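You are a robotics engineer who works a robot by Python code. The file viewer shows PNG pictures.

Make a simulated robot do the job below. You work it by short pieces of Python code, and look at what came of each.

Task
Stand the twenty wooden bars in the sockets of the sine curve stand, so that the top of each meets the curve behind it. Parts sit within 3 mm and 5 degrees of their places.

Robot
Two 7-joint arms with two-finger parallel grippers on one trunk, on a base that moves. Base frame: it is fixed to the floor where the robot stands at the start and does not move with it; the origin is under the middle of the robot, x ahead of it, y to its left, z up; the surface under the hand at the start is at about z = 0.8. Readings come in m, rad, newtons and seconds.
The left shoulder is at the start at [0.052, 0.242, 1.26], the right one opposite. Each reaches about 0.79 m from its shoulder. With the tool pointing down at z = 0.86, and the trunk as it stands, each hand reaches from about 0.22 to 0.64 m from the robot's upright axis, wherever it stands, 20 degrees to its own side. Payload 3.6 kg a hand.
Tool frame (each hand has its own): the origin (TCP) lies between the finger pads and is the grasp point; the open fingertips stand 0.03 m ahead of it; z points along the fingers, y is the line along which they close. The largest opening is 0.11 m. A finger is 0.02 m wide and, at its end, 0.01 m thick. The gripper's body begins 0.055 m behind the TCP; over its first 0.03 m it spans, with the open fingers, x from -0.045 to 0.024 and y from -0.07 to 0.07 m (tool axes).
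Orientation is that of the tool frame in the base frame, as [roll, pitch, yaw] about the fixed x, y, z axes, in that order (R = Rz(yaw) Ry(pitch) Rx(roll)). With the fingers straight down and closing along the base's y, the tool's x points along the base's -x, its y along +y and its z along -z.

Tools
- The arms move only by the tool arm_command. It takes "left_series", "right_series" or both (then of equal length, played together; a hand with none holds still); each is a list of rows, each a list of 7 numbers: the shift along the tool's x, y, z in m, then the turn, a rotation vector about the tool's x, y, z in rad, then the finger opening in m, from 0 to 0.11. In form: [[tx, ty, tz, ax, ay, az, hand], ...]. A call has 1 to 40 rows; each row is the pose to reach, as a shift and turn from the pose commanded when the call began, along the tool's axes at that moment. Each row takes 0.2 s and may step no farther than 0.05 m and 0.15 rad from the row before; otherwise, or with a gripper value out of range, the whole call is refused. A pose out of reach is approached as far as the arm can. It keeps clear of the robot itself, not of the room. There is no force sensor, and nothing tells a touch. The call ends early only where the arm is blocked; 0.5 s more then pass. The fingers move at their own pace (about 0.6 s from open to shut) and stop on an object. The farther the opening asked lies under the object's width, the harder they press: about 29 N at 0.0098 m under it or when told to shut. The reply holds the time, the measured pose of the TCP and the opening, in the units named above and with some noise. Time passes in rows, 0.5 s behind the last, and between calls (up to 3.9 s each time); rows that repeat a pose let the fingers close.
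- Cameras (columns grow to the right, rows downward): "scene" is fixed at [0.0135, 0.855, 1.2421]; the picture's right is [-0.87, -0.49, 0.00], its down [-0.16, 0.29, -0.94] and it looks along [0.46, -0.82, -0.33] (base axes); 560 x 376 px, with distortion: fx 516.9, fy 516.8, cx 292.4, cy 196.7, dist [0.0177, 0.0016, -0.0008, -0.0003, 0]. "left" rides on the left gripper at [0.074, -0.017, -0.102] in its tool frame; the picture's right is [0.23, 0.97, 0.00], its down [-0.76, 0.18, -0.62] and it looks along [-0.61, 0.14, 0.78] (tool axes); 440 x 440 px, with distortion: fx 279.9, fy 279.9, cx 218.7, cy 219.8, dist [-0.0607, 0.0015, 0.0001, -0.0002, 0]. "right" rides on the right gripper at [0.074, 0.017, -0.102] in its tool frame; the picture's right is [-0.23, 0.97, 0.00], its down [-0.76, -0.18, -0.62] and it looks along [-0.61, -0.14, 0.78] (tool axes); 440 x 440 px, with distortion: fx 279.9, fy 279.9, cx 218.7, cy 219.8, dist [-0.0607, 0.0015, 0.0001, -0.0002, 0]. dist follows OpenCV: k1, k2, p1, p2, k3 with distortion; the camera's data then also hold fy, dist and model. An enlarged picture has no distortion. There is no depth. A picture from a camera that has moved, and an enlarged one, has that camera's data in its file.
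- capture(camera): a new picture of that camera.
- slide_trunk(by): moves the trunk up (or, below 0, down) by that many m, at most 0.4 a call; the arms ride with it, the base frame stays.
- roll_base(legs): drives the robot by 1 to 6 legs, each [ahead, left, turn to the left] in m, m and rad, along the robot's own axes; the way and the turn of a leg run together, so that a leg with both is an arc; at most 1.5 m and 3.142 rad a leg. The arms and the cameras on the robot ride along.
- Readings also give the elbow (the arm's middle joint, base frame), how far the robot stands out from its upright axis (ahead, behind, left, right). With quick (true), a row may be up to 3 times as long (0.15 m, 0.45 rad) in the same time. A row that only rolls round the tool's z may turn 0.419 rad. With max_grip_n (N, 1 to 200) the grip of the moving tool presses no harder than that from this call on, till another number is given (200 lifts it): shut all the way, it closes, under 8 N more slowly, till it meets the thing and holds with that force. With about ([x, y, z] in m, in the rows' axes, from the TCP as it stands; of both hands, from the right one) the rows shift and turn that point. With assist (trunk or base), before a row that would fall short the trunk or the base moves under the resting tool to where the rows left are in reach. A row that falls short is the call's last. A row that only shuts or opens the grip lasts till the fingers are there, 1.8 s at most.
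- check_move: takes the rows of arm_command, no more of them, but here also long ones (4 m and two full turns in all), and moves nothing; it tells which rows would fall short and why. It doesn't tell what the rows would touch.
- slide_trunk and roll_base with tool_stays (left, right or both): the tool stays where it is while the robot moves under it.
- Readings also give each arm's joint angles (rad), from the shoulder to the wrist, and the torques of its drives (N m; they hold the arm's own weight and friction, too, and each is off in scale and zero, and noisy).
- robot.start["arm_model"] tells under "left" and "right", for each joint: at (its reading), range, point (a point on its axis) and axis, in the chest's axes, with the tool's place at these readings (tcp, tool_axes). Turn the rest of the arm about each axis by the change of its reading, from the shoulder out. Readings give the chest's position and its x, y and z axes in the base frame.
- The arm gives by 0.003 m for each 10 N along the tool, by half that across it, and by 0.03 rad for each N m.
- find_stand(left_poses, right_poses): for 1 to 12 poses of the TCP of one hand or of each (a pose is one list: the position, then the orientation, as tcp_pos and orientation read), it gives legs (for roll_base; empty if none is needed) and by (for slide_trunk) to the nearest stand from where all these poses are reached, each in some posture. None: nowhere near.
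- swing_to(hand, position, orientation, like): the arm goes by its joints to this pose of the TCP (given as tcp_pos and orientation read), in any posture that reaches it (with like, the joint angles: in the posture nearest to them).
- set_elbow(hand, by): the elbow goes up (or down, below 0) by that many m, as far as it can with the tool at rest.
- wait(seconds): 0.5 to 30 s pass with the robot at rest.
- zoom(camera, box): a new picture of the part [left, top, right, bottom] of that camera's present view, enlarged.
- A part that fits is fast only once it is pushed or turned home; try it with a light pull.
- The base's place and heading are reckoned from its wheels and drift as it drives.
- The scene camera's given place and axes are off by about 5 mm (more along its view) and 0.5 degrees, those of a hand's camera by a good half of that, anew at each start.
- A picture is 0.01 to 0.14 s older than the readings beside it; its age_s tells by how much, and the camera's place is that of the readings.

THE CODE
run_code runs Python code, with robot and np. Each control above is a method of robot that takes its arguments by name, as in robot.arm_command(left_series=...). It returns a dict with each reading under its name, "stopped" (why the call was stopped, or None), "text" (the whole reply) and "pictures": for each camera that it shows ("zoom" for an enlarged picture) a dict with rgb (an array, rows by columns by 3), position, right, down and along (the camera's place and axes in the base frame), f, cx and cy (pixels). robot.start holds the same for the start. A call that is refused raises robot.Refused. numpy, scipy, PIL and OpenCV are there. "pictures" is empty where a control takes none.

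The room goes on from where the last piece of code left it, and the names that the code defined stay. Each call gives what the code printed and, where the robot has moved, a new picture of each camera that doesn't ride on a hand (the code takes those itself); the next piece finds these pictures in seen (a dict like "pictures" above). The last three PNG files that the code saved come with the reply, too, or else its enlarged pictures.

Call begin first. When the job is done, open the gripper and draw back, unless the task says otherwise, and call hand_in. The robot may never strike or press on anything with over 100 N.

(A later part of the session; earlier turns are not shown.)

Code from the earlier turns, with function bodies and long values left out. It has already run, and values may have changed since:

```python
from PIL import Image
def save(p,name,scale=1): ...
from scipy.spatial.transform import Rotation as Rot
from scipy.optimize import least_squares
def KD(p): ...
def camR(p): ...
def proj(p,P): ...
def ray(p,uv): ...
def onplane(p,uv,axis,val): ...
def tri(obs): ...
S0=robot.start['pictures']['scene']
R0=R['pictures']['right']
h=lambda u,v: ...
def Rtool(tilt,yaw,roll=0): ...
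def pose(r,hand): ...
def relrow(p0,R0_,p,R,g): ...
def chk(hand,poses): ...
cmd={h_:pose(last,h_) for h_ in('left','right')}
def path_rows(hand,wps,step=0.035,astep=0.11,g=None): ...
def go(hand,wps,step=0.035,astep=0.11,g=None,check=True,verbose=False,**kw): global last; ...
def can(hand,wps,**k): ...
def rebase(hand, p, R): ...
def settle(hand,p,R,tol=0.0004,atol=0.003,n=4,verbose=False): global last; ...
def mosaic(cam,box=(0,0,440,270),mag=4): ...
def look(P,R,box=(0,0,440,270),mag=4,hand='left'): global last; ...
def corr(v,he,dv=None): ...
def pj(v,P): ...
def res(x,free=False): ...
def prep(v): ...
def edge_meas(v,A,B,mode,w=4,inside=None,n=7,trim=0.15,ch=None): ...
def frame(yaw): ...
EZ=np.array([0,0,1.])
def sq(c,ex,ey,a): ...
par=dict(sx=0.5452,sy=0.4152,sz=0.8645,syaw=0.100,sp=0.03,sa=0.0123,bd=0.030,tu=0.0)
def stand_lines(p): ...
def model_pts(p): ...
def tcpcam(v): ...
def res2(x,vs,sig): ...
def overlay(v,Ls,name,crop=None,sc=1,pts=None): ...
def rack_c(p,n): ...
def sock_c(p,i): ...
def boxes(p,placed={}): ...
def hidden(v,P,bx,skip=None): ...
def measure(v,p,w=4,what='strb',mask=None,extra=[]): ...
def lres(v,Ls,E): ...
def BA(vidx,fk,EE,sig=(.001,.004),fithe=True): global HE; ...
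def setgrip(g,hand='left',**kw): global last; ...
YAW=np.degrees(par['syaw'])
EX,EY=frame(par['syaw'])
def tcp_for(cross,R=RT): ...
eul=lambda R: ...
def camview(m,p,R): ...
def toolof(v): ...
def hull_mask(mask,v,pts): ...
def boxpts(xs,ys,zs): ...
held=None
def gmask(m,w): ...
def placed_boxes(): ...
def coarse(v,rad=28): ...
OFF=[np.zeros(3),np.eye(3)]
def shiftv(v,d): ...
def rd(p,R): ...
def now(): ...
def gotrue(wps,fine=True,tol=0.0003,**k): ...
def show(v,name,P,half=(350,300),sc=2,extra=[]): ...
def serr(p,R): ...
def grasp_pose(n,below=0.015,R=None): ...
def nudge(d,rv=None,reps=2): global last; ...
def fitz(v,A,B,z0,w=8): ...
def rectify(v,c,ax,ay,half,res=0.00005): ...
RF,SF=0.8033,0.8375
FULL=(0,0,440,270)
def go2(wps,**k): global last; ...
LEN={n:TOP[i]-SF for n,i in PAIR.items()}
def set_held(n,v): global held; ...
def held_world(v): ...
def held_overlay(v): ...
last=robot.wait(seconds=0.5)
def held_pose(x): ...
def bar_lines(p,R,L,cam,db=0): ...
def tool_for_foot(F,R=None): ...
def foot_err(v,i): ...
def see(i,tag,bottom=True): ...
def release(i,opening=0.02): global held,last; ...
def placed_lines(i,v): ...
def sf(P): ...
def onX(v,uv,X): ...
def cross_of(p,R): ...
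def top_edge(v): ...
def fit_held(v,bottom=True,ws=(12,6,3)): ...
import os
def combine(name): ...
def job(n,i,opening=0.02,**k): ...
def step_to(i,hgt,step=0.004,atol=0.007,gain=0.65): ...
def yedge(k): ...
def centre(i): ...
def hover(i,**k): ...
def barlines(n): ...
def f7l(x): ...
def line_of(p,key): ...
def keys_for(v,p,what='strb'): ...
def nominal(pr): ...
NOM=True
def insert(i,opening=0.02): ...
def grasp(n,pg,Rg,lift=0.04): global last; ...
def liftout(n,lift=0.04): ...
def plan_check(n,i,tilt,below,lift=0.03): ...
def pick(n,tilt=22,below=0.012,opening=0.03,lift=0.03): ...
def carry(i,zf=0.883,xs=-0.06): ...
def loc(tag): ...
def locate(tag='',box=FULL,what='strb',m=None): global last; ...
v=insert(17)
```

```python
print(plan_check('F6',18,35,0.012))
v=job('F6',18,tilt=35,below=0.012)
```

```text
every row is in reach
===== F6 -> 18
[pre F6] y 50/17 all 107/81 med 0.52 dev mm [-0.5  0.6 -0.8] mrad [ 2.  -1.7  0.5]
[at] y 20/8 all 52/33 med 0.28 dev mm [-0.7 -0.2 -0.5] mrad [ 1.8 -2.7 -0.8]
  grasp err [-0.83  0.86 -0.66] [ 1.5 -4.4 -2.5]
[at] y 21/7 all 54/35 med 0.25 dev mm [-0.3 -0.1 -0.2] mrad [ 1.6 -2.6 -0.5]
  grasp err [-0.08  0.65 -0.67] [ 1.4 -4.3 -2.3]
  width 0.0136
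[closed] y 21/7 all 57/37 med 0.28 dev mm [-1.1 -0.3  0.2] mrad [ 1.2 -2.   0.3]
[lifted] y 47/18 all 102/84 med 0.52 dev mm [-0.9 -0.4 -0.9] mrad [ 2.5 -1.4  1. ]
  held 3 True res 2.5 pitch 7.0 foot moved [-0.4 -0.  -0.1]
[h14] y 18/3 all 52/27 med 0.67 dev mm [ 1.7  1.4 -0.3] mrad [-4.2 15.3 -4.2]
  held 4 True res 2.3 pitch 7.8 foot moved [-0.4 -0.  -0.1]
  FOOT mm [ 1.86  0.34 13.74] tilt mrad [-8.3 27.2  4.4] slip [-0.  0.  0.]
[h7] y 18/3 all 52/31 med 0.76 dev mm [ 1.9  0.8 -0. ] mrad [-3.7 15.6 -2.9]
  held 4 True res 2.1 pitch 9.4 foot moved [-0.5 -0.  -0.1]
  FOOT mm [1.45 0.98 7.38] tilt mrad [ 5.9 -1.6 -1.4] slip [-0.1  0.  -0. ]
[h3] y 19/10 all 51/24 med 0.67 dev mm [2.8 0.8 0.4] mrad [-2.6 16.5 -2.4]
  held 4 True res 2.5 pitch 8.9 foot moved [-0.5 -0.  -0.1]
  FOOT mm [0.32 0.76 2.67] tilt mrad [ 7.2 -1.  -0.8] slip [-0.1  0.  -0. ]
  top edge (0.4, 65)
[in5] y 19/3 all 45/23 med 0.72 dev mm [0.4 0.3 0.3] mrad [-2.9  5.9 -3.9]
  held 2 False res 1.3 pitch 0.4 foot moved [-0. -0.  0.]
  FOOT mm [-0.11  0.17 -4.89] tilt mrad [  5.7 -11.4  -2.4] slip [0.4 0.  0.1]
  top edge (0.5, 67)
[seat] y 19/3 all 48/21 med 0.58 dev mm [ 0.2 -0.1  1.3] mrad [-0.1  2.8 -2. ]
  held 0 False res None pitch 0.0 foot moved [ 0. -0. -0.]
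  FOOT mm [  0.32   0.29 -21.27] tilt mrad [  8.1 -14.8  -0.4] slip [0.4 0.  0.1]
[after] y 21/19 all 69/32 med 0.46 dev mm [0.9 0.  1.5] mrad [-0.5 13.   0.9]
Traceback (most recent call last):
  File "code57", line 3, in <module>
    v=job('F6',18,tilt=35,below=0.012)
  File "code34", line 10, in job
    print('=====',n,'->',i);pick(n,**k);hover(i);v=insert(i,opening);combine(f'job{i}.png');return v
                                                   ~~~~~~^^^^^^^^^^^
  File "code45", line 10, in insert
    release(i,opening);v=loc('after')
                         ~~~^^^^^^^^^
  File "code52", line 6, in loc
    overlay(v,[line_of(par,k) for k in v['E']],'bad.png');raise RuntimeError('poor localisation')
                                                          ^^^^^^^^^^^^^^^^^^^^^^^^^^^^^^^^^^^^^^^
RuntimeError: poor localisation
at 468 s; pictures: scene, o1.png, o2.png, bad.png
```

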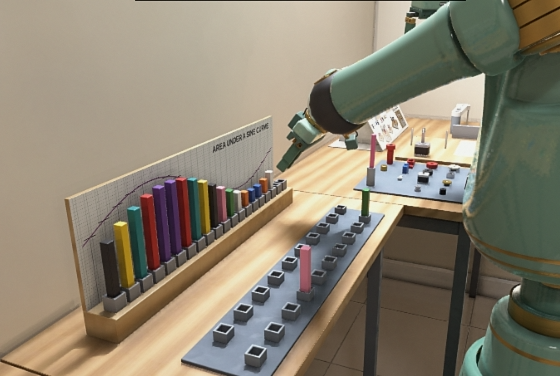

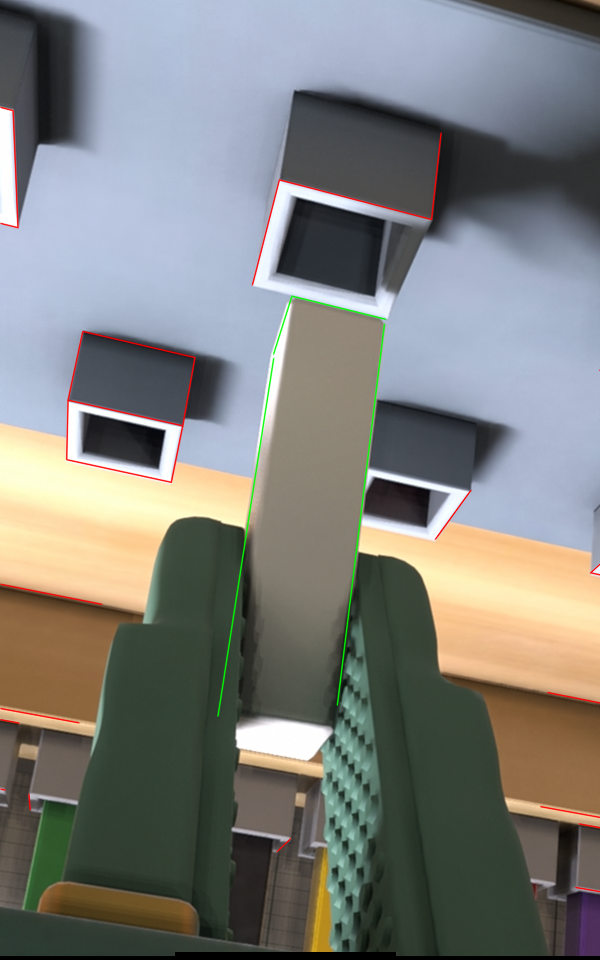

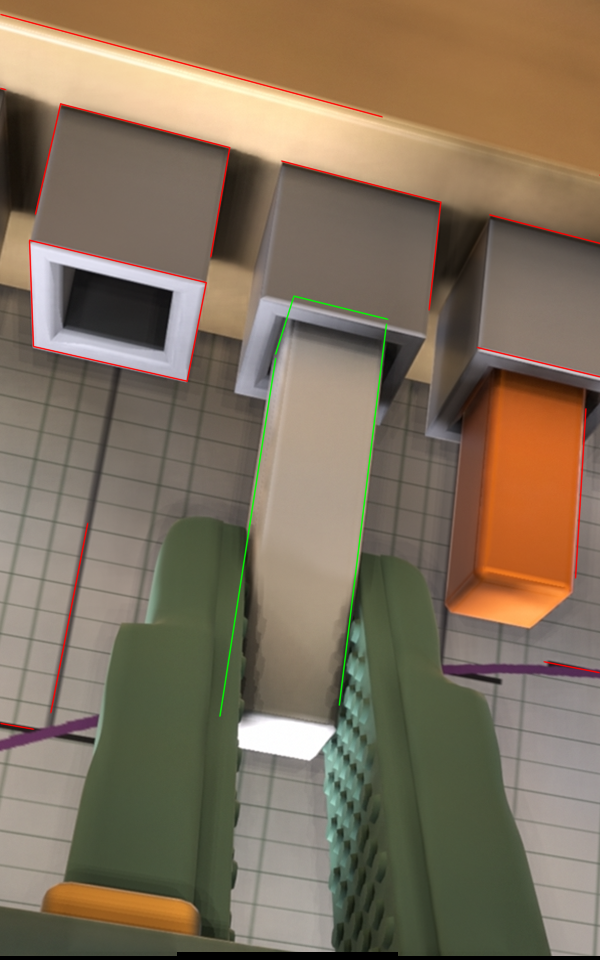

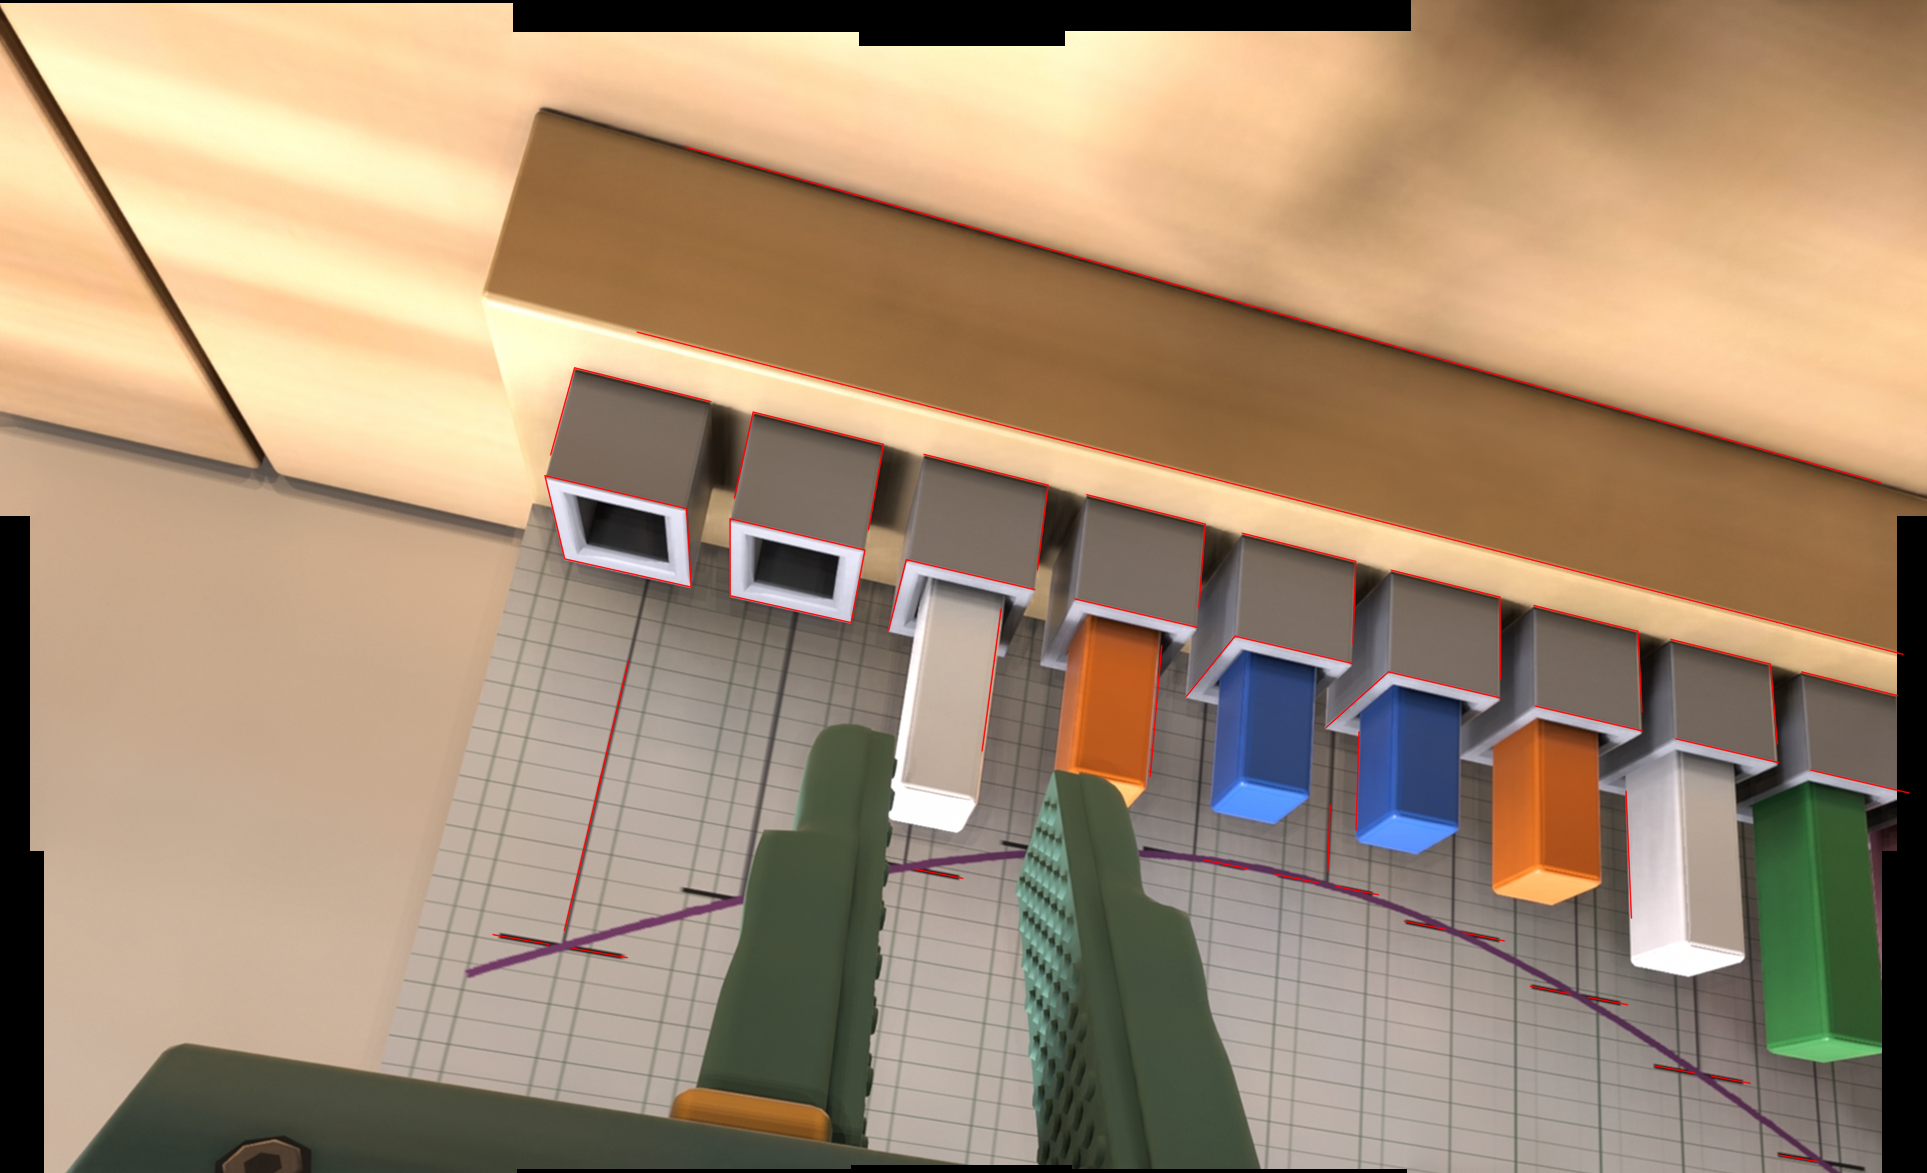

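```python
for f_ in('o1.png','o2.png','bad.png'): os.remove(f_)
p,R=cmd['left'];go2([(p-EX*0.06+EZ*0.03,R,0.02)])
b4=mosaic('scene',(380,150,560,376),2)
last=robot.slide_trunk(by=-0.07,tool_stays='both');print(last['text'])
af=mosaic('scene',(380,150,560,376),2)
Image.fromarray(np.hstack([b4['rgb'],af['rgb']])).save('t.png')
for a in(('F10',19,28,0.012),('F10',19,35,0.012),('F4',20,28,0.012),('F4',20,35,0.012)): print(a,plan_check(*a))
```

```text
t: 470.9
left_tcp_pos: [0.4848, -0.104, 0.9707]
left_orientation: [3.132, 0.642, -3.039]
left_gripper_width: 0.0204
left_joint angles: [1.148, -0.183, -1.257, 1.517, 1.178, -2.374, 2.288]
left_joint torques: [15.96, -3.87, 3.52, 4.29, -0.9, -0.21, -0.03]
left_elbow: [0.3283, 0.1606, 1.0432]
right_tcp_pos: [0.3589, -0.4516, 1.1707]
right_orientation: [-3.139, 0.173, 2.532]
right_gripper_width: 0.11
right_joint angles: [2.843, 1.511, -2.176, 2.049, -2.433, 2.524, -3.014]
right_joint torques: [6.15, -11.51, 6.79, -0.13, 0.06, -0.28, 0.08]
right_elbow: [0.1009, -0.5529, 1.2283]
right hand out of reach, approached as far as the arm can: row 1
trunk travel left (down, up): [-0.313, 0.45]
robot x, y, heading: [0.0025, 0.0003, 0.002]
stands out: [0.513, 0.271, 0.304, 0.617]
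chest position: [0.05, 0.0001, 1.2001]
chest axes: [[0.9906, 0.0001, -0.1369], [0.0, 1.0, 0.0002], [0.1369, -0.0002, 0.9906]]
('F10', 19, 28, 0.012) every row is in reach
('F10', 19, 35, 0.012) every row is in reach
('F4', 20, 28, 0.012) left hand would fall short: row 2, 3, 4, 5, 7, 8 (row 2: joint 4 at its end (1 is at the shoulder); short by 0.055 m and 0.0 rad; the last pose is in reach with the trunk moved by -0.15 m; with assist the robot
('F4', 20, 35, 0.012) left hand would fall short: row 2, 3, 4, 5, 7, 8 (row 2: joint 4 at its end (1 is at the shoulder); short by 0.072 m and 0.0 rad; the last pose is in reach with the trunk moved by -0.1 m; with assist the robot
at 471 s; pictures: scene, t.png
```

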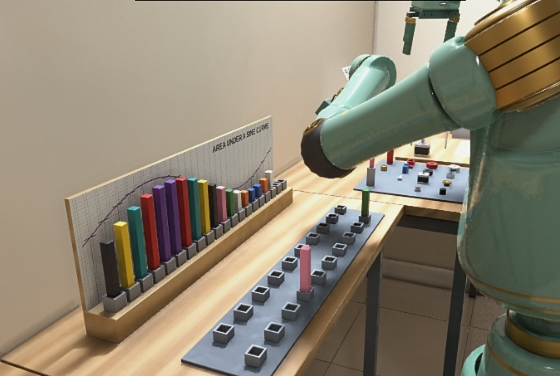

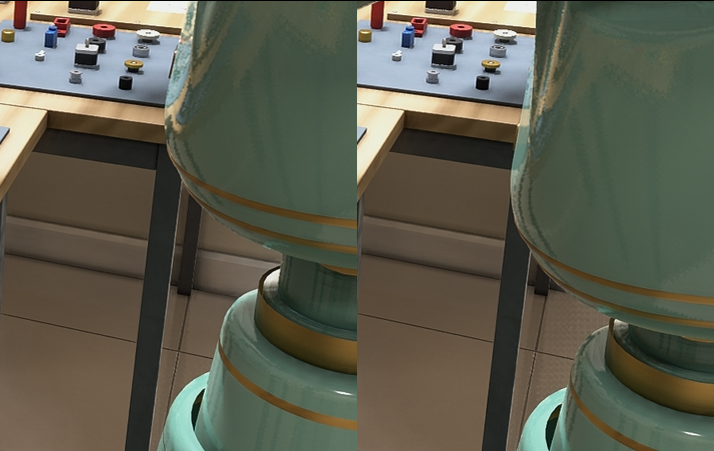

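```python
OFF[0],OFF[1]=nominal(pose(last,'left')[0]);rebase('left',*now())
def loc(tag):
    v=locate(tag,box=FULL)
    if not v['ok'] and tag in('closed','at','after') and len(v['E'])>=12 and np.linalg.norm(v['tool'][0]-cmd['left'][0])<dict(closed=0.0012,at=0.002,after=0.003)[tag]: v['ok']=True
    if not v['ok']:
        overlay(v,[line_of(par,k) for k in v['E']],'bad.png');raise RuntimeError('poor localisation')
    rebase('left',*v['tool']);return v
v=pick('F10',tilt=32,below=0.012);print(last['left_elbow']);v=hover(19);print(last['left_elbow'],last['left_joint angles'])
show(v,'o2.png',sock_c(par,19)+EZ*0.03,(350,400),2,held_overlay(v))
```

```text
[pre F10] y 33/13 all 72/60 med 0.30 dev mm [-1.4 -1.8  0.3] mrad [ 1.5 -1.7 -1. ]
Traceback (most recent call last):
  File "code59", line 9, in <module>
    v=pick('F10',tilt=32,below=0.012);print(last['left_elbow']);v=hover(19);print(last['left_elbow'],last['left_joint angles'])
  File "code51", line 10, in pick
    v=loc('pre '+n)
  File "code59", line 7, in loc
    overlay(v,[line_of(par,k) for k in v['E']],'bad.png');raise RuntimeError('poor localisation')
                                                          ^^^^^^^^^^^^^^^^^^^^^^^^^^^^^^^^^^^^^^^
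RuntimeError: poor localisation
at 474 s; pictures: scene, bad.png
```

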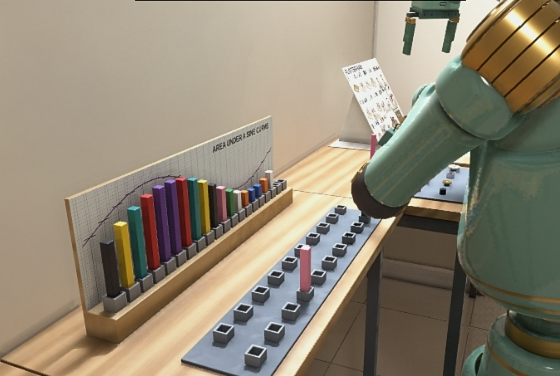

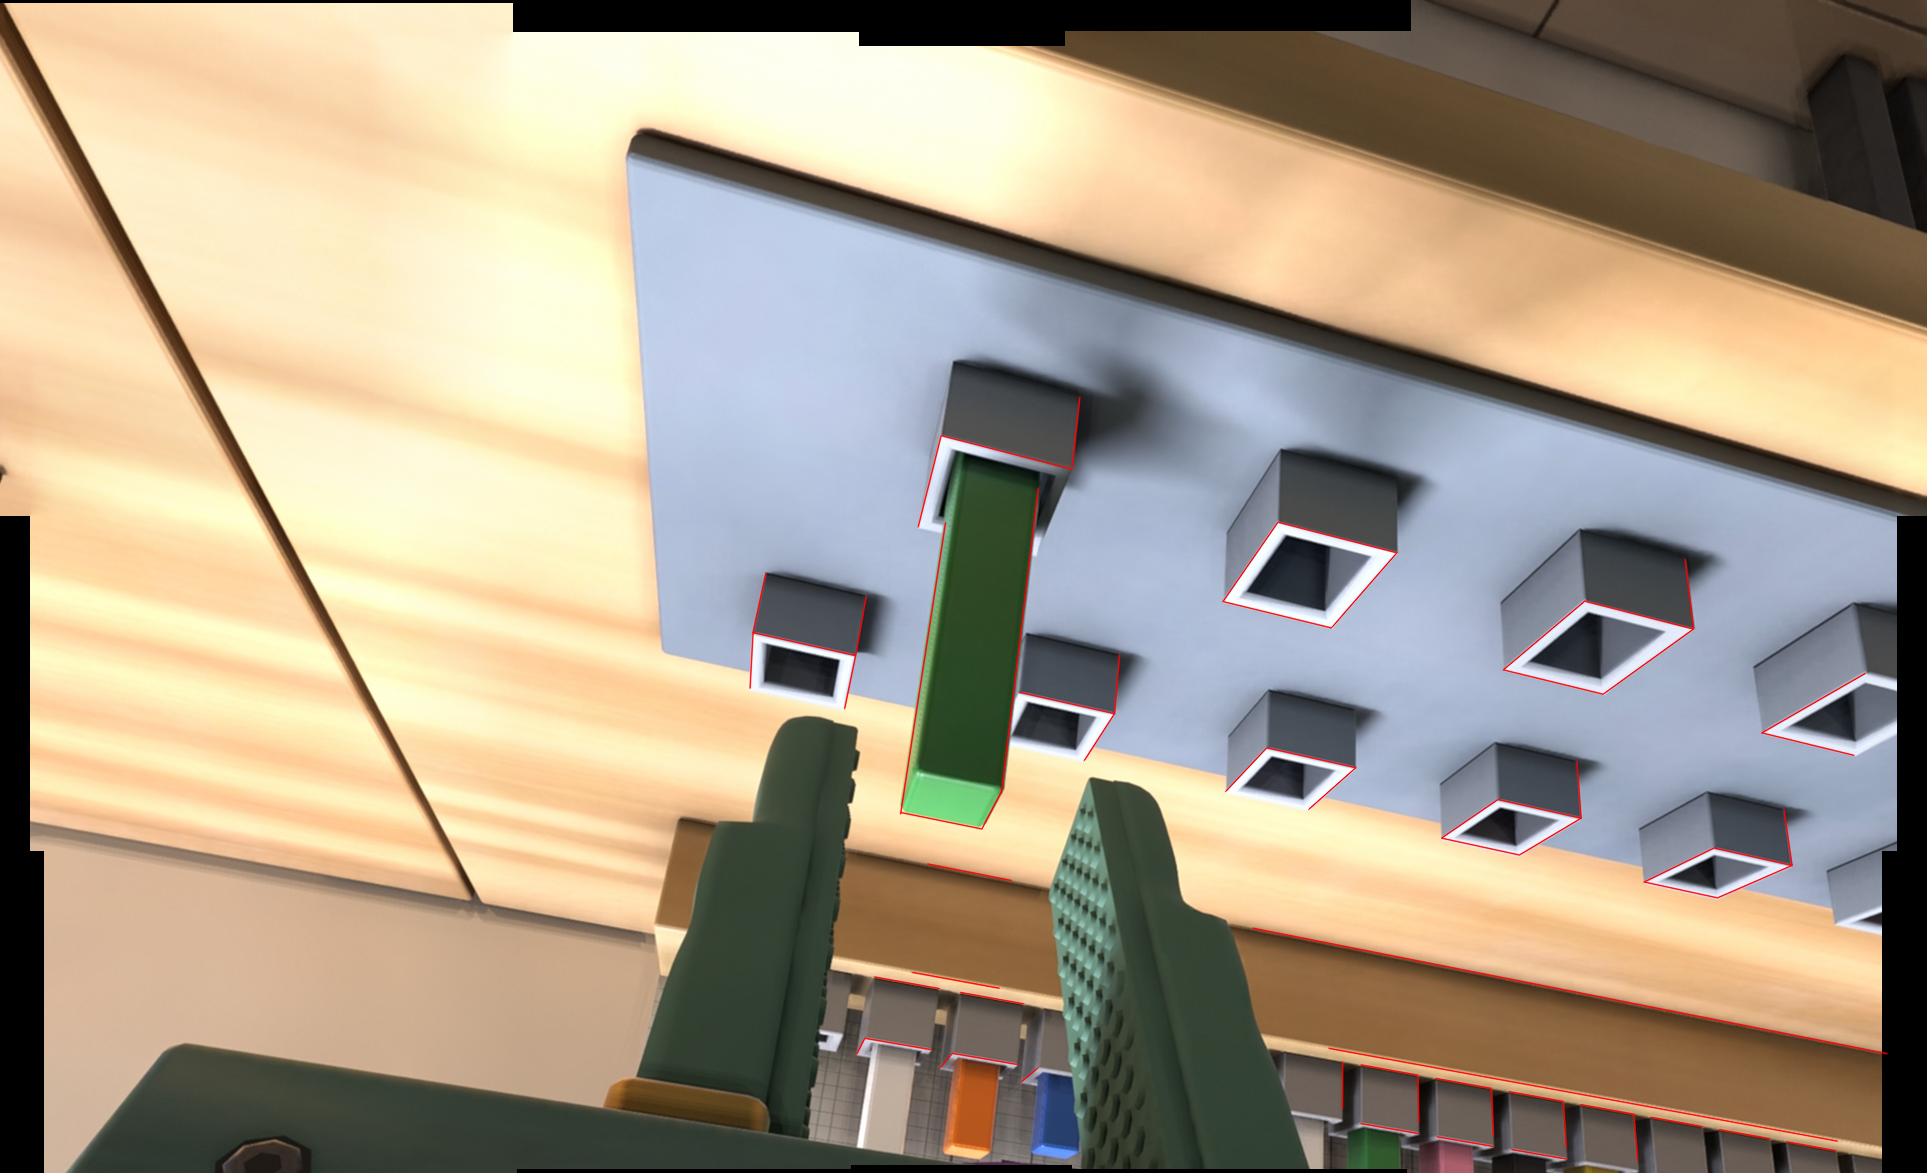

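```python
print(last['left_elbow'],last['left_joint angles'])
def loc(tag):
    v=locate(tag,box=FULL)
    t0=tag.split()[0]
    if not v['ok'] and t0 in('closed','at','after','pre','lifted') and len(v['E'])>=(12 if t0!='pre' else 40) and np.linalg.norm(v['tool'][0]-cmd['left'][0])<dict(closed=0.0012,at=0.002,after=0.003,pre=0.005,lifted=0.003)[t0]:
        v['ok']=True;pr,Rr=pose(last,'left');OFF[0]=v['tool'][0]-pr;OFF[1]=v['tool'][1]@Rr.T;print('   accepted on agreement')
    if not v['ok']:
        overlay(v,[line_of(par,k) for k in v['E']],'bad.png');raise RuntimeError('poor localisation')
    rebase('left',*v['tool']);return v
if last['left_elbow'][2]<1.03:
    last=robot.set_elbow(hand='left',by=0.04);print(last['text'])
v=loc('pre F10')
os.remove('bad.png');Image.new('RGB',(8,8)).save('x.png')
```

```text
[0.2587, 0.1219, 0.9768] [0.833, -0.302, -1.375, 1.648, 1.25, -2.738, 2.684]
t: 474.6
left_tcp_pos: [0.3544, -0.1391, 0.9127]
left_orientation: [-3.139, 0.564, -3.032]
left_gripper_width: 0.0304
left_joint angles: [1.044, -0.274, -1.522, 1.644, 1.419, -2.594, 2.8]
left_joint torques: [12.09, -4.38, 3.61, 4.71, -0.55, -0.36, -0.08]
left_elbow: [0.2988, 0.1282, 1.0176]
right_tcp_pos: [0.3589, -0.451, 1.1704]
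right_orientation: [-3.141, 0.173, 2.533]
right_gripper_width: 0.11
right_joint angles: [2.838, 1.513, -2.178, 2.051, -2.431, 2.517, -3.009]
right_joint torques: [7.08, -10.44, 6.57, 0.25, -0.1, -0.07, -0.07]
right_elbow: [0.1021, -0.5522, 1.2289]
trunk travel left (down, up): [-0.313, 0.45]
robot x, y, heading: [0.0025, 0.0003, 0.002]
stands out: [0.407, 0.271, 0.307, 0.617]
chest position: [0.0492, -0.0003, 1.2016]
chest axes: [[0.9908, 0.0, -0.1353], [0.0, 1.0, 0.0002], [0.1353, -0.0002, 0.9908]]
[pre F10] y 33/12 all 72/59 med 0.40 dev mm [-1.4 -1.9  0.2] mrad [ 1.6 -0.8  0.7]
at 475 s; pictures: scene, x.png
```

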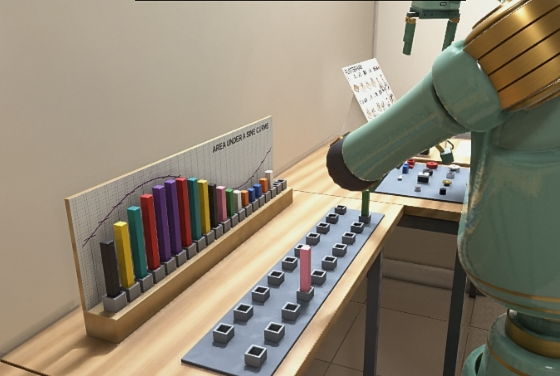

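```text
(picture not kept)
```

```python
Rg=Rtool(32,YAW);pg=tcp_for([par['F10x'],par['F10y'],RF+LEN['F10']-0.012],Rg)
v=grasp('F10',pg,Rg,0.03);print(last['left_elbow']);v=hover(19);print(last['left_elbow'],last['left_joint angles'])
show(v,'o2.png',sock_c(par,19)+EZ*0.03,(350,400),2,held_overlay(v))
```

```text
[at] y 19/10 all 40/26 med 0.42 dev mm [-0.5 -0.3 -0.3] mrad [ 0.4 -0.   0. ]
  grasp err [-0.54 -0.87 -0.85] [-3.9  2.  -5.6]
[at] y 19/7 all 41/27 med 0.41 dev mm [-0.9 -0.2  0.6] mrad [ 0.2 -0.3 -0.1]
  grasp err [-0.42 -0.16 -0.24] [-4.1  1.8 -5.7]
  width 0.0133
[closed] y 17/7 all 38/27 med 0.37 dev mm [-0.9 -0.2  0.6] mrad [ 0.2 -0.3 -0.2]
[lifted] y 33/14 all 68/55 med 0.35 dev mm [-1.1 -0.6  0.5] mrad [ 0.3  0.7 -0.2]
  held 5 True res 1.6 pitch 4.8 foot moved [-0.3  0.   0. ]
[0.3051, 0.1361, 1.0202]
[h14] y 18/3 all 48/26 med 0.45 dev mm [1.7 0.3 0.1] mrad [-0.7 12.2 -0.3]
  held 5 True res 0.9 pitch 5.9 foot moved [-0.4 -0.  -0. ]
  FOOT mm [ 1.81  1.33 14.77] tilt mrad [ 3.1 19.8  1.9] slip [-0.1 -0.  -0. ]
[h7] y 20/3 all 50/24 med 0.48 dev mm [1.4 1.1 1.2] mrad [-2.2 13.4  0.5]
  held 4 True res 1.0 pitch 7.6 foot moved [-0.5 -0.  -0. ]
  FOOT mm [0.15 1.09 7.25] tilt mrad [0.9 2.  1.2] slip [-0.2 -0.  -0. ]
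[h3] y 20/3 all 49/24 med 0.45 dev mm [2.  0.5 0.9] mrad [-1.8 14.6  0.1]
  held 5 True res 1.3 pitch 7.4 foot moved [-0.5 -0.  -0. ]
  FOOT mm [-0.18 -0.16  2.84] tilt mrad [1.5 3.2 0.8] slip [-0.2 -0.  -0.1]
  top edge (0.2, 35)
[0.3393, 0.1138, 1.1045] [1.354, -0.333, -1.333, 0.838, 1.056, -1.696, 1.785]
at 486 s; pictures: scene, o1.png, o2.png
```

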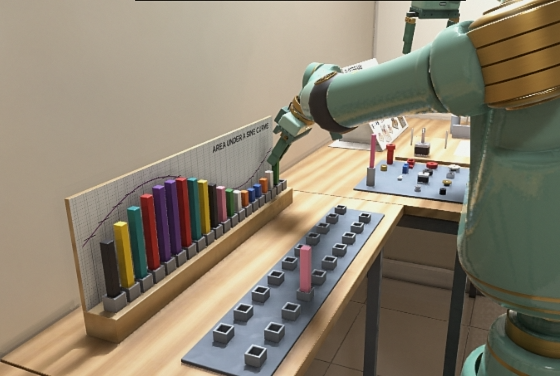

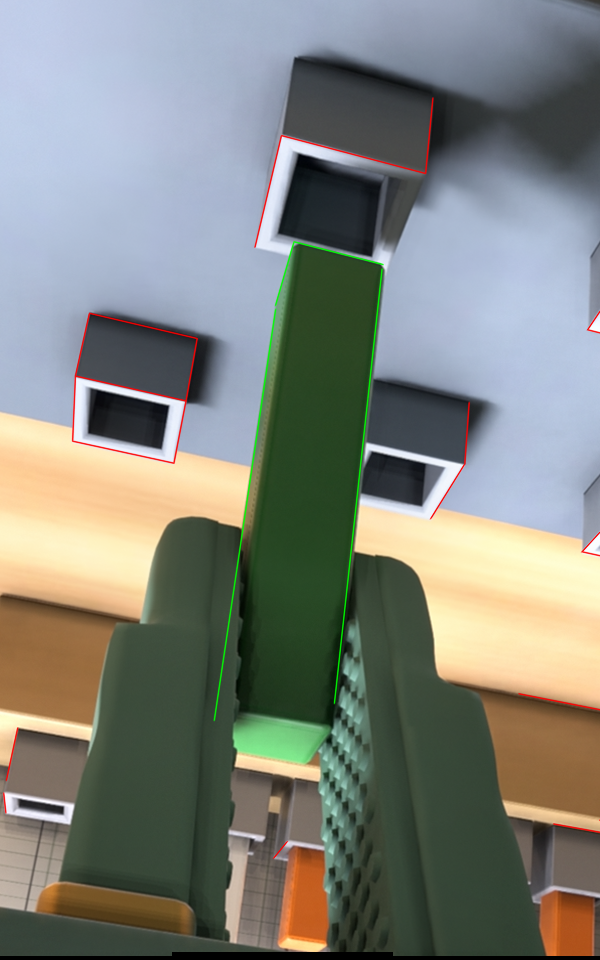

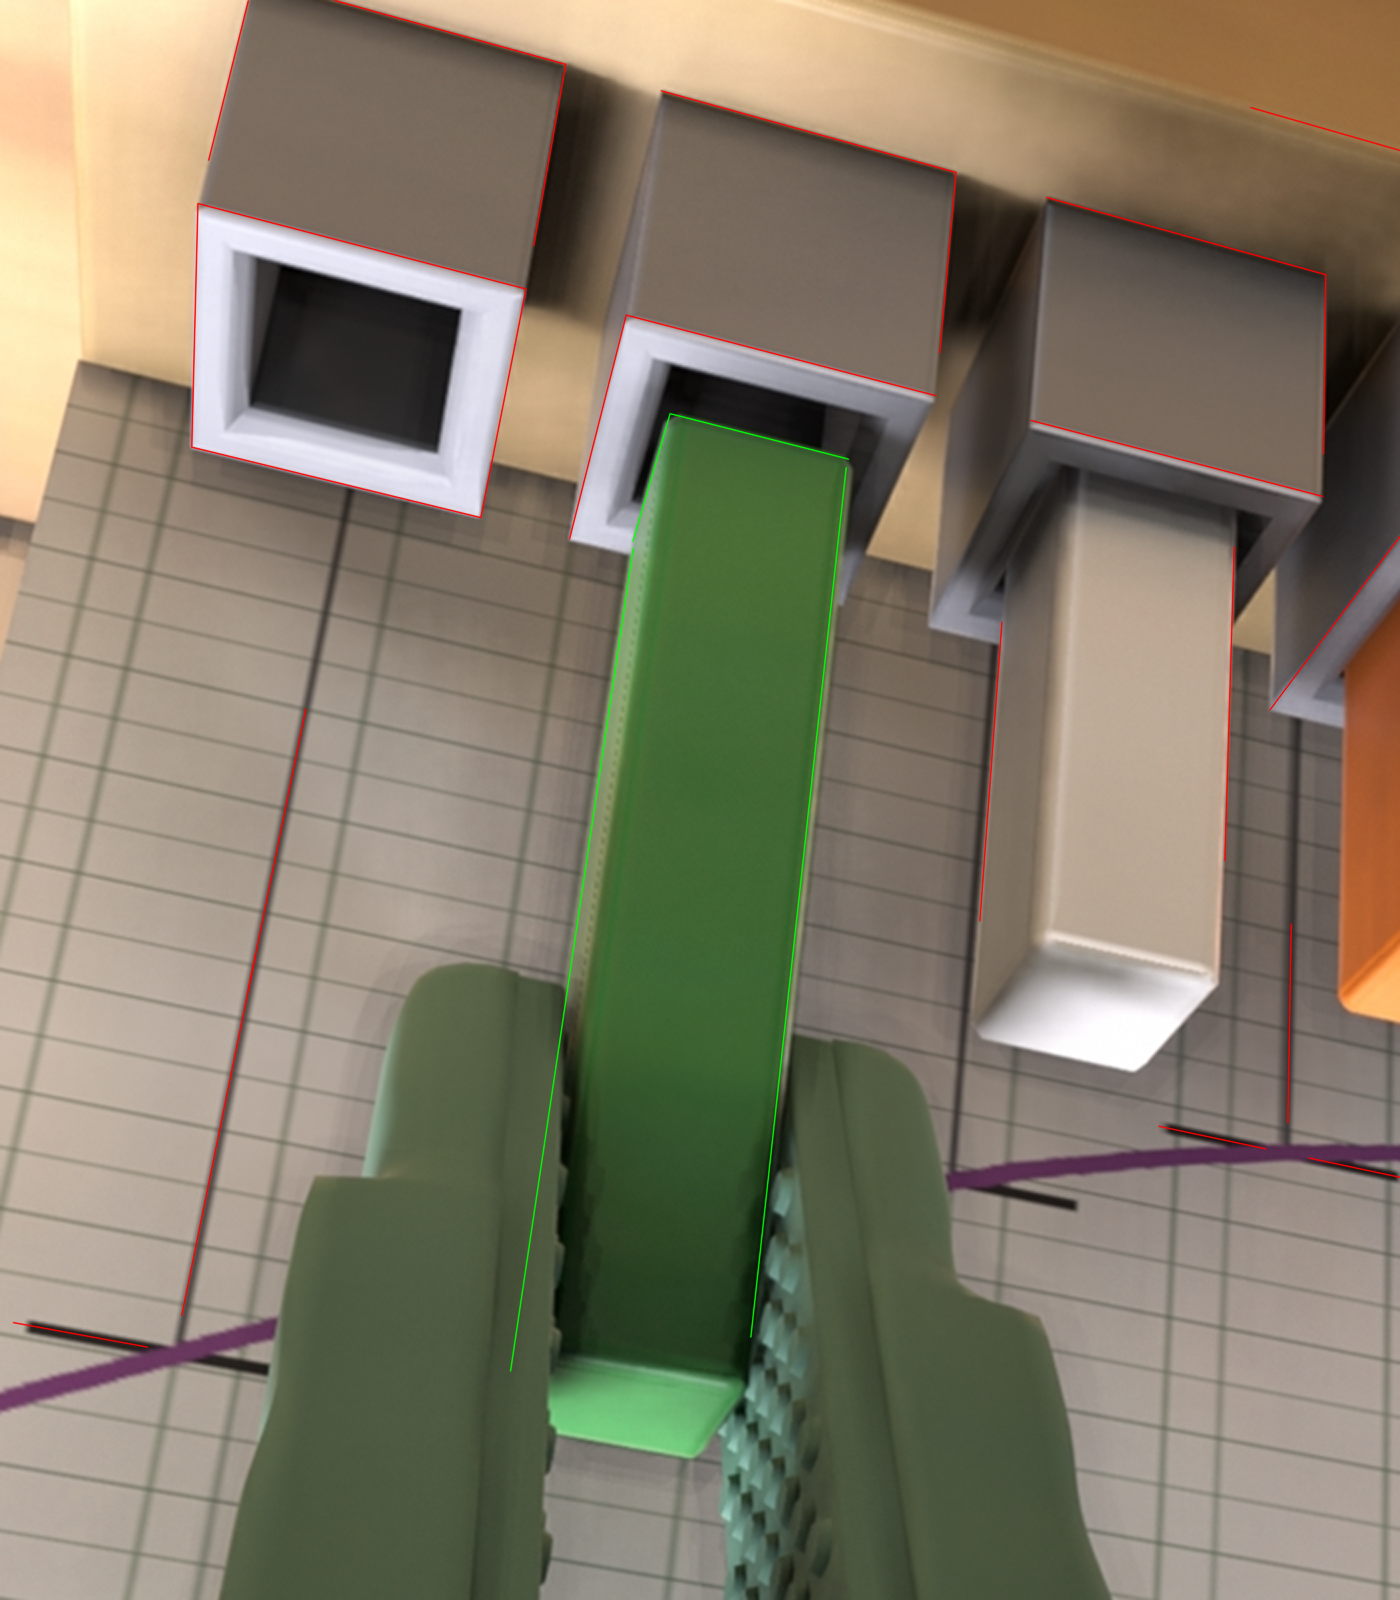

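```python
v=insert(19);combine('job19.png')
p,R=cmd['left'];go2([(p-EX*0.06+EZ*0.02,R,0.02),(p-EX*0.09+EZ*0.02+EY*0.1,R,0.025)])
last=robot.slide_trunk(by=0.10,tool_stays='left');print(last['text'])
OFF[0],OFF[1]=nominal(pose(last,'left')[0]);rebase('left',*now())
for a in(('F4',20,28,0.012),('F4',20,32,0.012),('F4',20,35,0.012)): print(a,plan_check(*a))
```

```text
[in5] y 19/3 all 47/22 med 0.47 dev mm [2.  0.9 1.4] mrad [-3.4 16.8 -2.7]
  held 2 False res 1.8 pitch -4.1 foot moved [ 0.3 -0.   0. ]
  FOOT mm [-0.59 -0.31 -4.66] tilt mrad [ 0.9  1.5 -0.4] slip [ 0.6 -0.  -0. ]
  top edge (1.1, 32)
[seat] y 16/3 all 43/21 med 0.55 dev mm [1.2 0.3 0.6] mrad [-2.  18.2 -3.3]
  held 2 False res 1.9 pitch -4.1 foot moved [ 0.3 -0.   0. ]
  FOOT mm [ -0.37   0.32 -21.37] tilt mrad [2.6 6.8 0.9] slip [ 0.6 -0.  -0. ]
[after] y 22/3 all 65/30 med 0.49 dev mm [ 0.9 -0.1  1. ] mrad [ 0.5 10.5  1.3]
  elbow [0.3425, 0.1293, 1.0913] [1.323, -0.272, -1.323, 1.096, 1.134, -1.93, 1.984]
t: 497.7
left_tcp_pos: [0.4489, -0.0382, 0.9725]
left_orientation: [3.14, 0.576, -3.036]
left_gripper_width: 0.0202
left_joint angles: [1.056, 0.08, -1.491, 1.644, 1.1, -2.039, 2.267]
left_joint torques: [17.12, -2.07, 4.05, 4.59, -0.64, -0.27, 0.07]
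left_elbow: [0.3087, 0.2364, 1.1273]
right_tcp_pos: [0.3588, -0.4508, 1.2708]
right_orientation: [-3.139, 0.173, 2.533]
right_gripper_width: 0.11
right_joint angles: [2.19, 1.456, -1.623, 1.972, -2.463, 2.508, -3.016]
right_joint torques: [8.96, -6.37, 7.11, 0.01, -0.12, -0.1, -0.04]
right_elbow: [0.0965, -0.5511, 1.3341]
trunk travel left (down, up): [-0.413, 0.35]
robot x, y, heading: [0.0025, 0.0003, 0.002]
stands out: [0.475, 0.271, 0.305, 0.612]
chest position: [0.0237, -0.0027, 1.299]
chest axes: [[0.9978, 0.0, -0.0659], [0.0, 1.0, 0.0002], [0.0659, -0.0002, 0.9978]]
('F4', 20, 28, 0.012) left hand would fall short: row 6, 7, 8 (row 6: joint 2 at its end (1 is at the shoulder); short by 0.016 m and 0.0 rad; the last pose is in reach with the trunk moved by -0.25 m; with assist the robot looks fo
('F4', 20, 32, 0.012) left hand would fall short: row 6, 7, 8 (row 6: joint 2 at its end (1 is at the shoulder); short by 0.011 m and 0.0 rad; the last pose is in reach with the trunk moved by -0.25 m; with assist the robot looks fo
('F4', 20, 35, 0.012) left hand would fall short: row 6, 7, 8 (row 6: joint 2 at its end (1 is at the shoulder); short by 0.009 m and 0.0 rad; the last pose is in reach with the trunk moved by -0.2 m; with assist the robot looks for
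at 498 s; pictures: scene, job19.png
```

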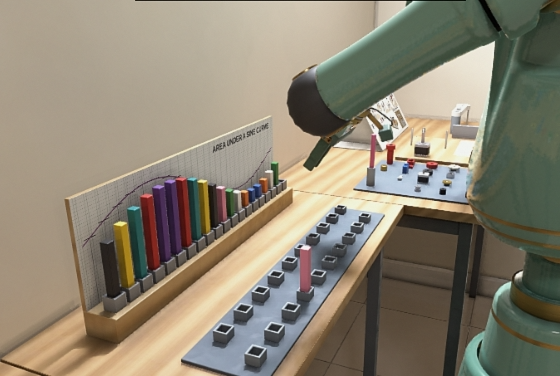

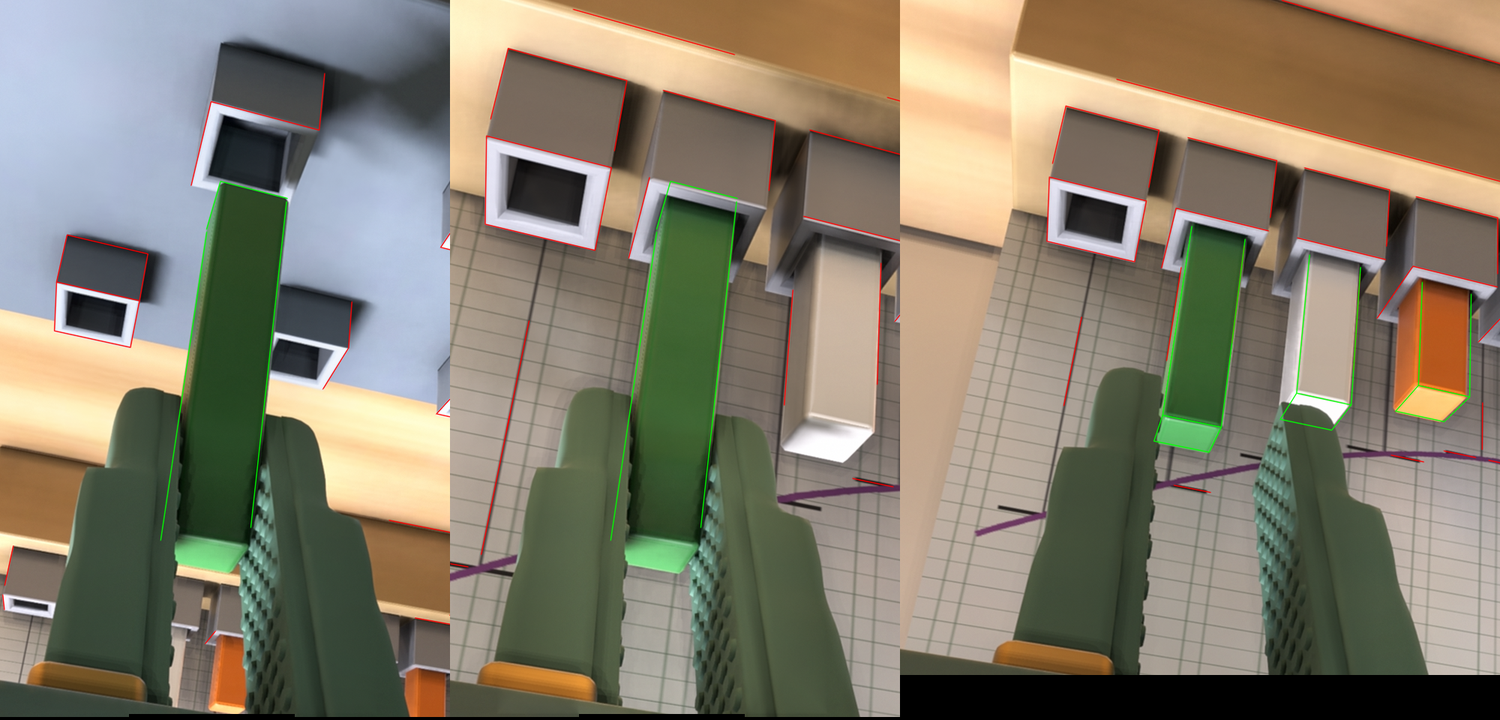

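```python
print('stick top',tri([(S0,np.array((372.5,135))),(R0,h(30,337))]))
v=pick('F4',tilt=35,below=0.012)
p,R=cmd['left'];F=p+R@(held['p']-held['R'][:,2]*held['L'])
F1=F+EX*0.04+EZ*0.005;F2=F+EX*0.12;F2[2]=0.885;F3=sock_c(par,15)-EX*0.09;F3[2]=0.885
go2([tool_for_foot(F1)+(0.02,),tool_for_foot(F2)+(0.025,),tool_for_foot(F3)+(0.03,)])
cmd['right']=pose(last,'right');pr_,Rr_=cmd['right']
Rn=Rr_@Rot.from_euler('z',0.6).as_matrix()
print(can('right',[(pr_+EZ*0.05,Rn)]))
```

```text
stick top (array([ 0.458 , -0.3659,  0.9554]), [array([0.8, 0. ]), array([1.1, 0.9])])
[pre F4] y 55/18 all 108/83 med 0.64 dev mm [-0.6 -1.3 -0.3] mrad [ 2.5 -1.4 -0.8]
[at] y 38/13 all 84/57 med 0.60 dev mm [-1.5 -0.8 -0.5] mrad [ 1.4 -1.3 -0.1]
  grasp err [ 0.08 -0.16  0.53] [-0.5 -1.  -4.2]
  width 0.0134
[closed] y 38/14 all 86/63 med 0.53 dev mm [-1.5 -0.8 -0.6] mrad [ 2.3 -0.4  2.2]
[lifted] y 53/30 all 109/77 med 0.58 dev mm [-0.6  0.1 -1.3] mrad [ 1.2 -1.   1. ]
  held 3 True res 1.5 pitch 10.8 foot moved [-0.9 -0.  -0. ]
every row is in reach
at 510 s; pictures: scene, o1.png
```

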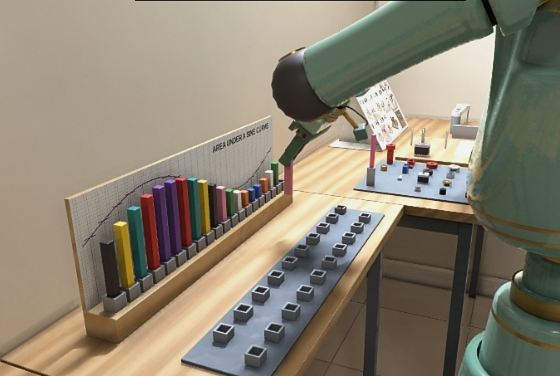

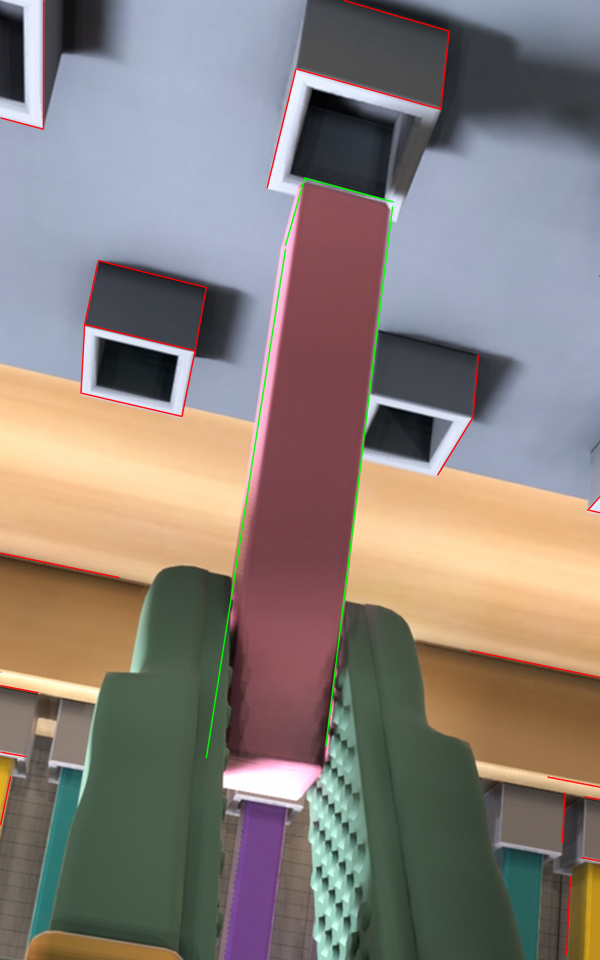

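```python
go('right',[(pr_+EZ*0.05,Rn)],verbose=True)
for by in(-0.11,-0.10):
    last=robot.slide_trunk(by=by,tool_stays='left')
    print(last['stopped'],last['left_tcp_pos'],last['left_elbow'],last['right_tcp_pos'],last['right_elbow'],last['chest position'],last['left_joint angles'])
    if last['stopped'] or last['right_tcp_pos'][2]<1.08: break
print(last['text'])
OFF[0],OFF[1]=nominal(pose(last,'left')[0]);rebase('left',*now())
v=locate('air');print(v['ok']);held['x']=np.zeros(6);fit_held(v,ws=(8,4,3))
show(v,'o1.png',held_world(v)[0]-EZ*held['L']/2,(300,480),1,held_overlay(v))
c=sock_c(par,20);print(can('left',[tool_for_foot(c+EZ*0.024-EX*0.06),tool_for_foot(c+EZ*0.024+EX*0.004-EY*0.004),tool_for_foot(c-EZ*0.022+EX*0.004-EY*0.004)]))
```

```text
err mm [-0.8 -1.5  0.1] mrad [ 1.1  0.  -7.8] w 0.11
None [0.492, -0.0109, 0.9793] [0.3642, 0.2586, 1.078] [0.3586, -0.4501, 1.211] [0.1193, -0.5455, 1.2399] [0.0526, -0.001, 1.1907] [1.344, 0.148, -1.37, 1.836, 1.468, -2.334, 2.426]
None [0.4917, -0.0106, 0.9787] [0.4219, 0.257, 1.0768] [0.3828, -0.4504, 1.0915] [0.146, -0.5488, 1.1344] [0.0885, -0.0007, 1.0929] [1.765, 0.14, -1.372, 1.957, 1.965, -2.517, 2.744]
t: 516.3
left_tcp_pos: [0.4917, -0.0106, 0.9787]
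left_orientation: [3.14, 0.623, -3.03]
left_gripper_width: 0.0134
left_joint angles: [1.765, 0.14, -1.372, 1.957, 1.965, -2.517, 2.744]
left_joint torques: [17.5, -0.56, 4.74, -0.58, -0.75, -0.3, -0.07]
left_elbow: [0.4219, 0.257, 1.0768]
right_tcp_pos: [0.3828, -0.4504, 1.0915]
right_orientation: [3.102, 0.124, 1.93]
right_gripper_width: 0.11
right_joint angles: [2.904, 1.464, -2.049, 1.997, -2.621, 2.84, -2.677]
right_joint torques: [6.79, -10.46, 6.57, -0.42, -0.01, -0.09, 0.05]
right_elbow: [0.146, -0.5488, 1.1344]
trunk travel left (down, up): [-0.203, 0.56]
robot x, y, heading: [0.0025, 0.0003, 0.002]
stands out: [0.518, 0.271, 0.321, 0.615]
chest position: [0.0885, -0.0007, 1.0929]
chest axes: [[0.9695, 0.0, -0.2451], [0.0, 1.0, 0.0002], [0.2451, -0.0002, 0.9695]]
the right hand was carried 0.024 m aside
[air] y 41/6 all 104/40 med 0.43 dev mm [ 0.  -0.8  1.5] mrad [-1.5  5.3 -1.7]
True
  held 5 True res 2.4 pitch 4.2 foot moved [-0.3 -0.  -0.1]
every row is in reach
at 516 s; pictures: scene, o1.png
```

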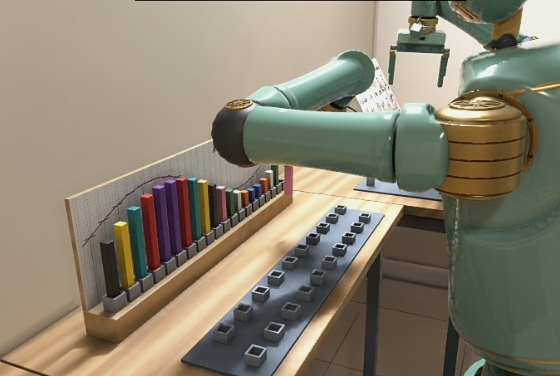

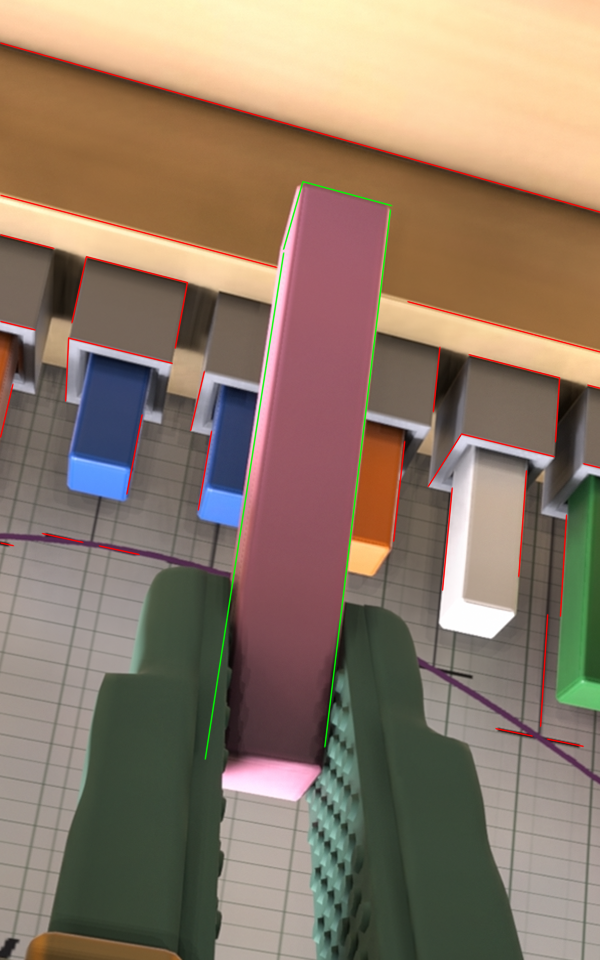

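```python
rebase('left',*v['tool'])
c=sock_c(par,20);zf=0.883;F3=c-EX*0.07;F3[2]=zf;F4=c.copy();F4[2]=zf
go2([tool_for_foot(F3)+(0.025,),tool_for_foot(F3+EX*0.002),tool_for_foot(F4)+(0.015,),tool_for_foot(F4-EZ*0.002),tool_for_foot(c+EZ*0.014)+(0.005,)])
v,e,r=see(20,'h14');v=centre(20);print(last['left_elbow'],last['left_joint angles'])
show(v,'o2.png',sock_c(par,20)+EZ*0.03,(350,400),2,held_overlay(v))
```

```text
[h14] y 10/8 all 33/22 med 0.47 dev mm [2.  0.5 0.1] mrad [-0.1 13.7 -1.3]
Traceback (most recent call last):
  File "code65", line 5, in <module>
    v,e,r=see(20,'h14');v=centre(20);print(last['left_elbow'],last['left_joint angles'])
          ~~~^^^^^^^^^^
  File "code27", line 4, in see
    v=loc(tag);keep={k:held[k].copy() for k in('x','p','R')};fit_held(v,bottom,ws=(8,4))
  File "code60", line 9, in loc
    overlay(v,[line_of(par,k) for k in v['E']],'bad.png');raise RuntimeError('poor localisation')
                                                          ^^^^^^^^^^^^^^^^^^^^^^^^^^^^^^^^^^^^^^^
RuntimeError: poor localisation
at 520 s; pictures: scene, bad.png
```

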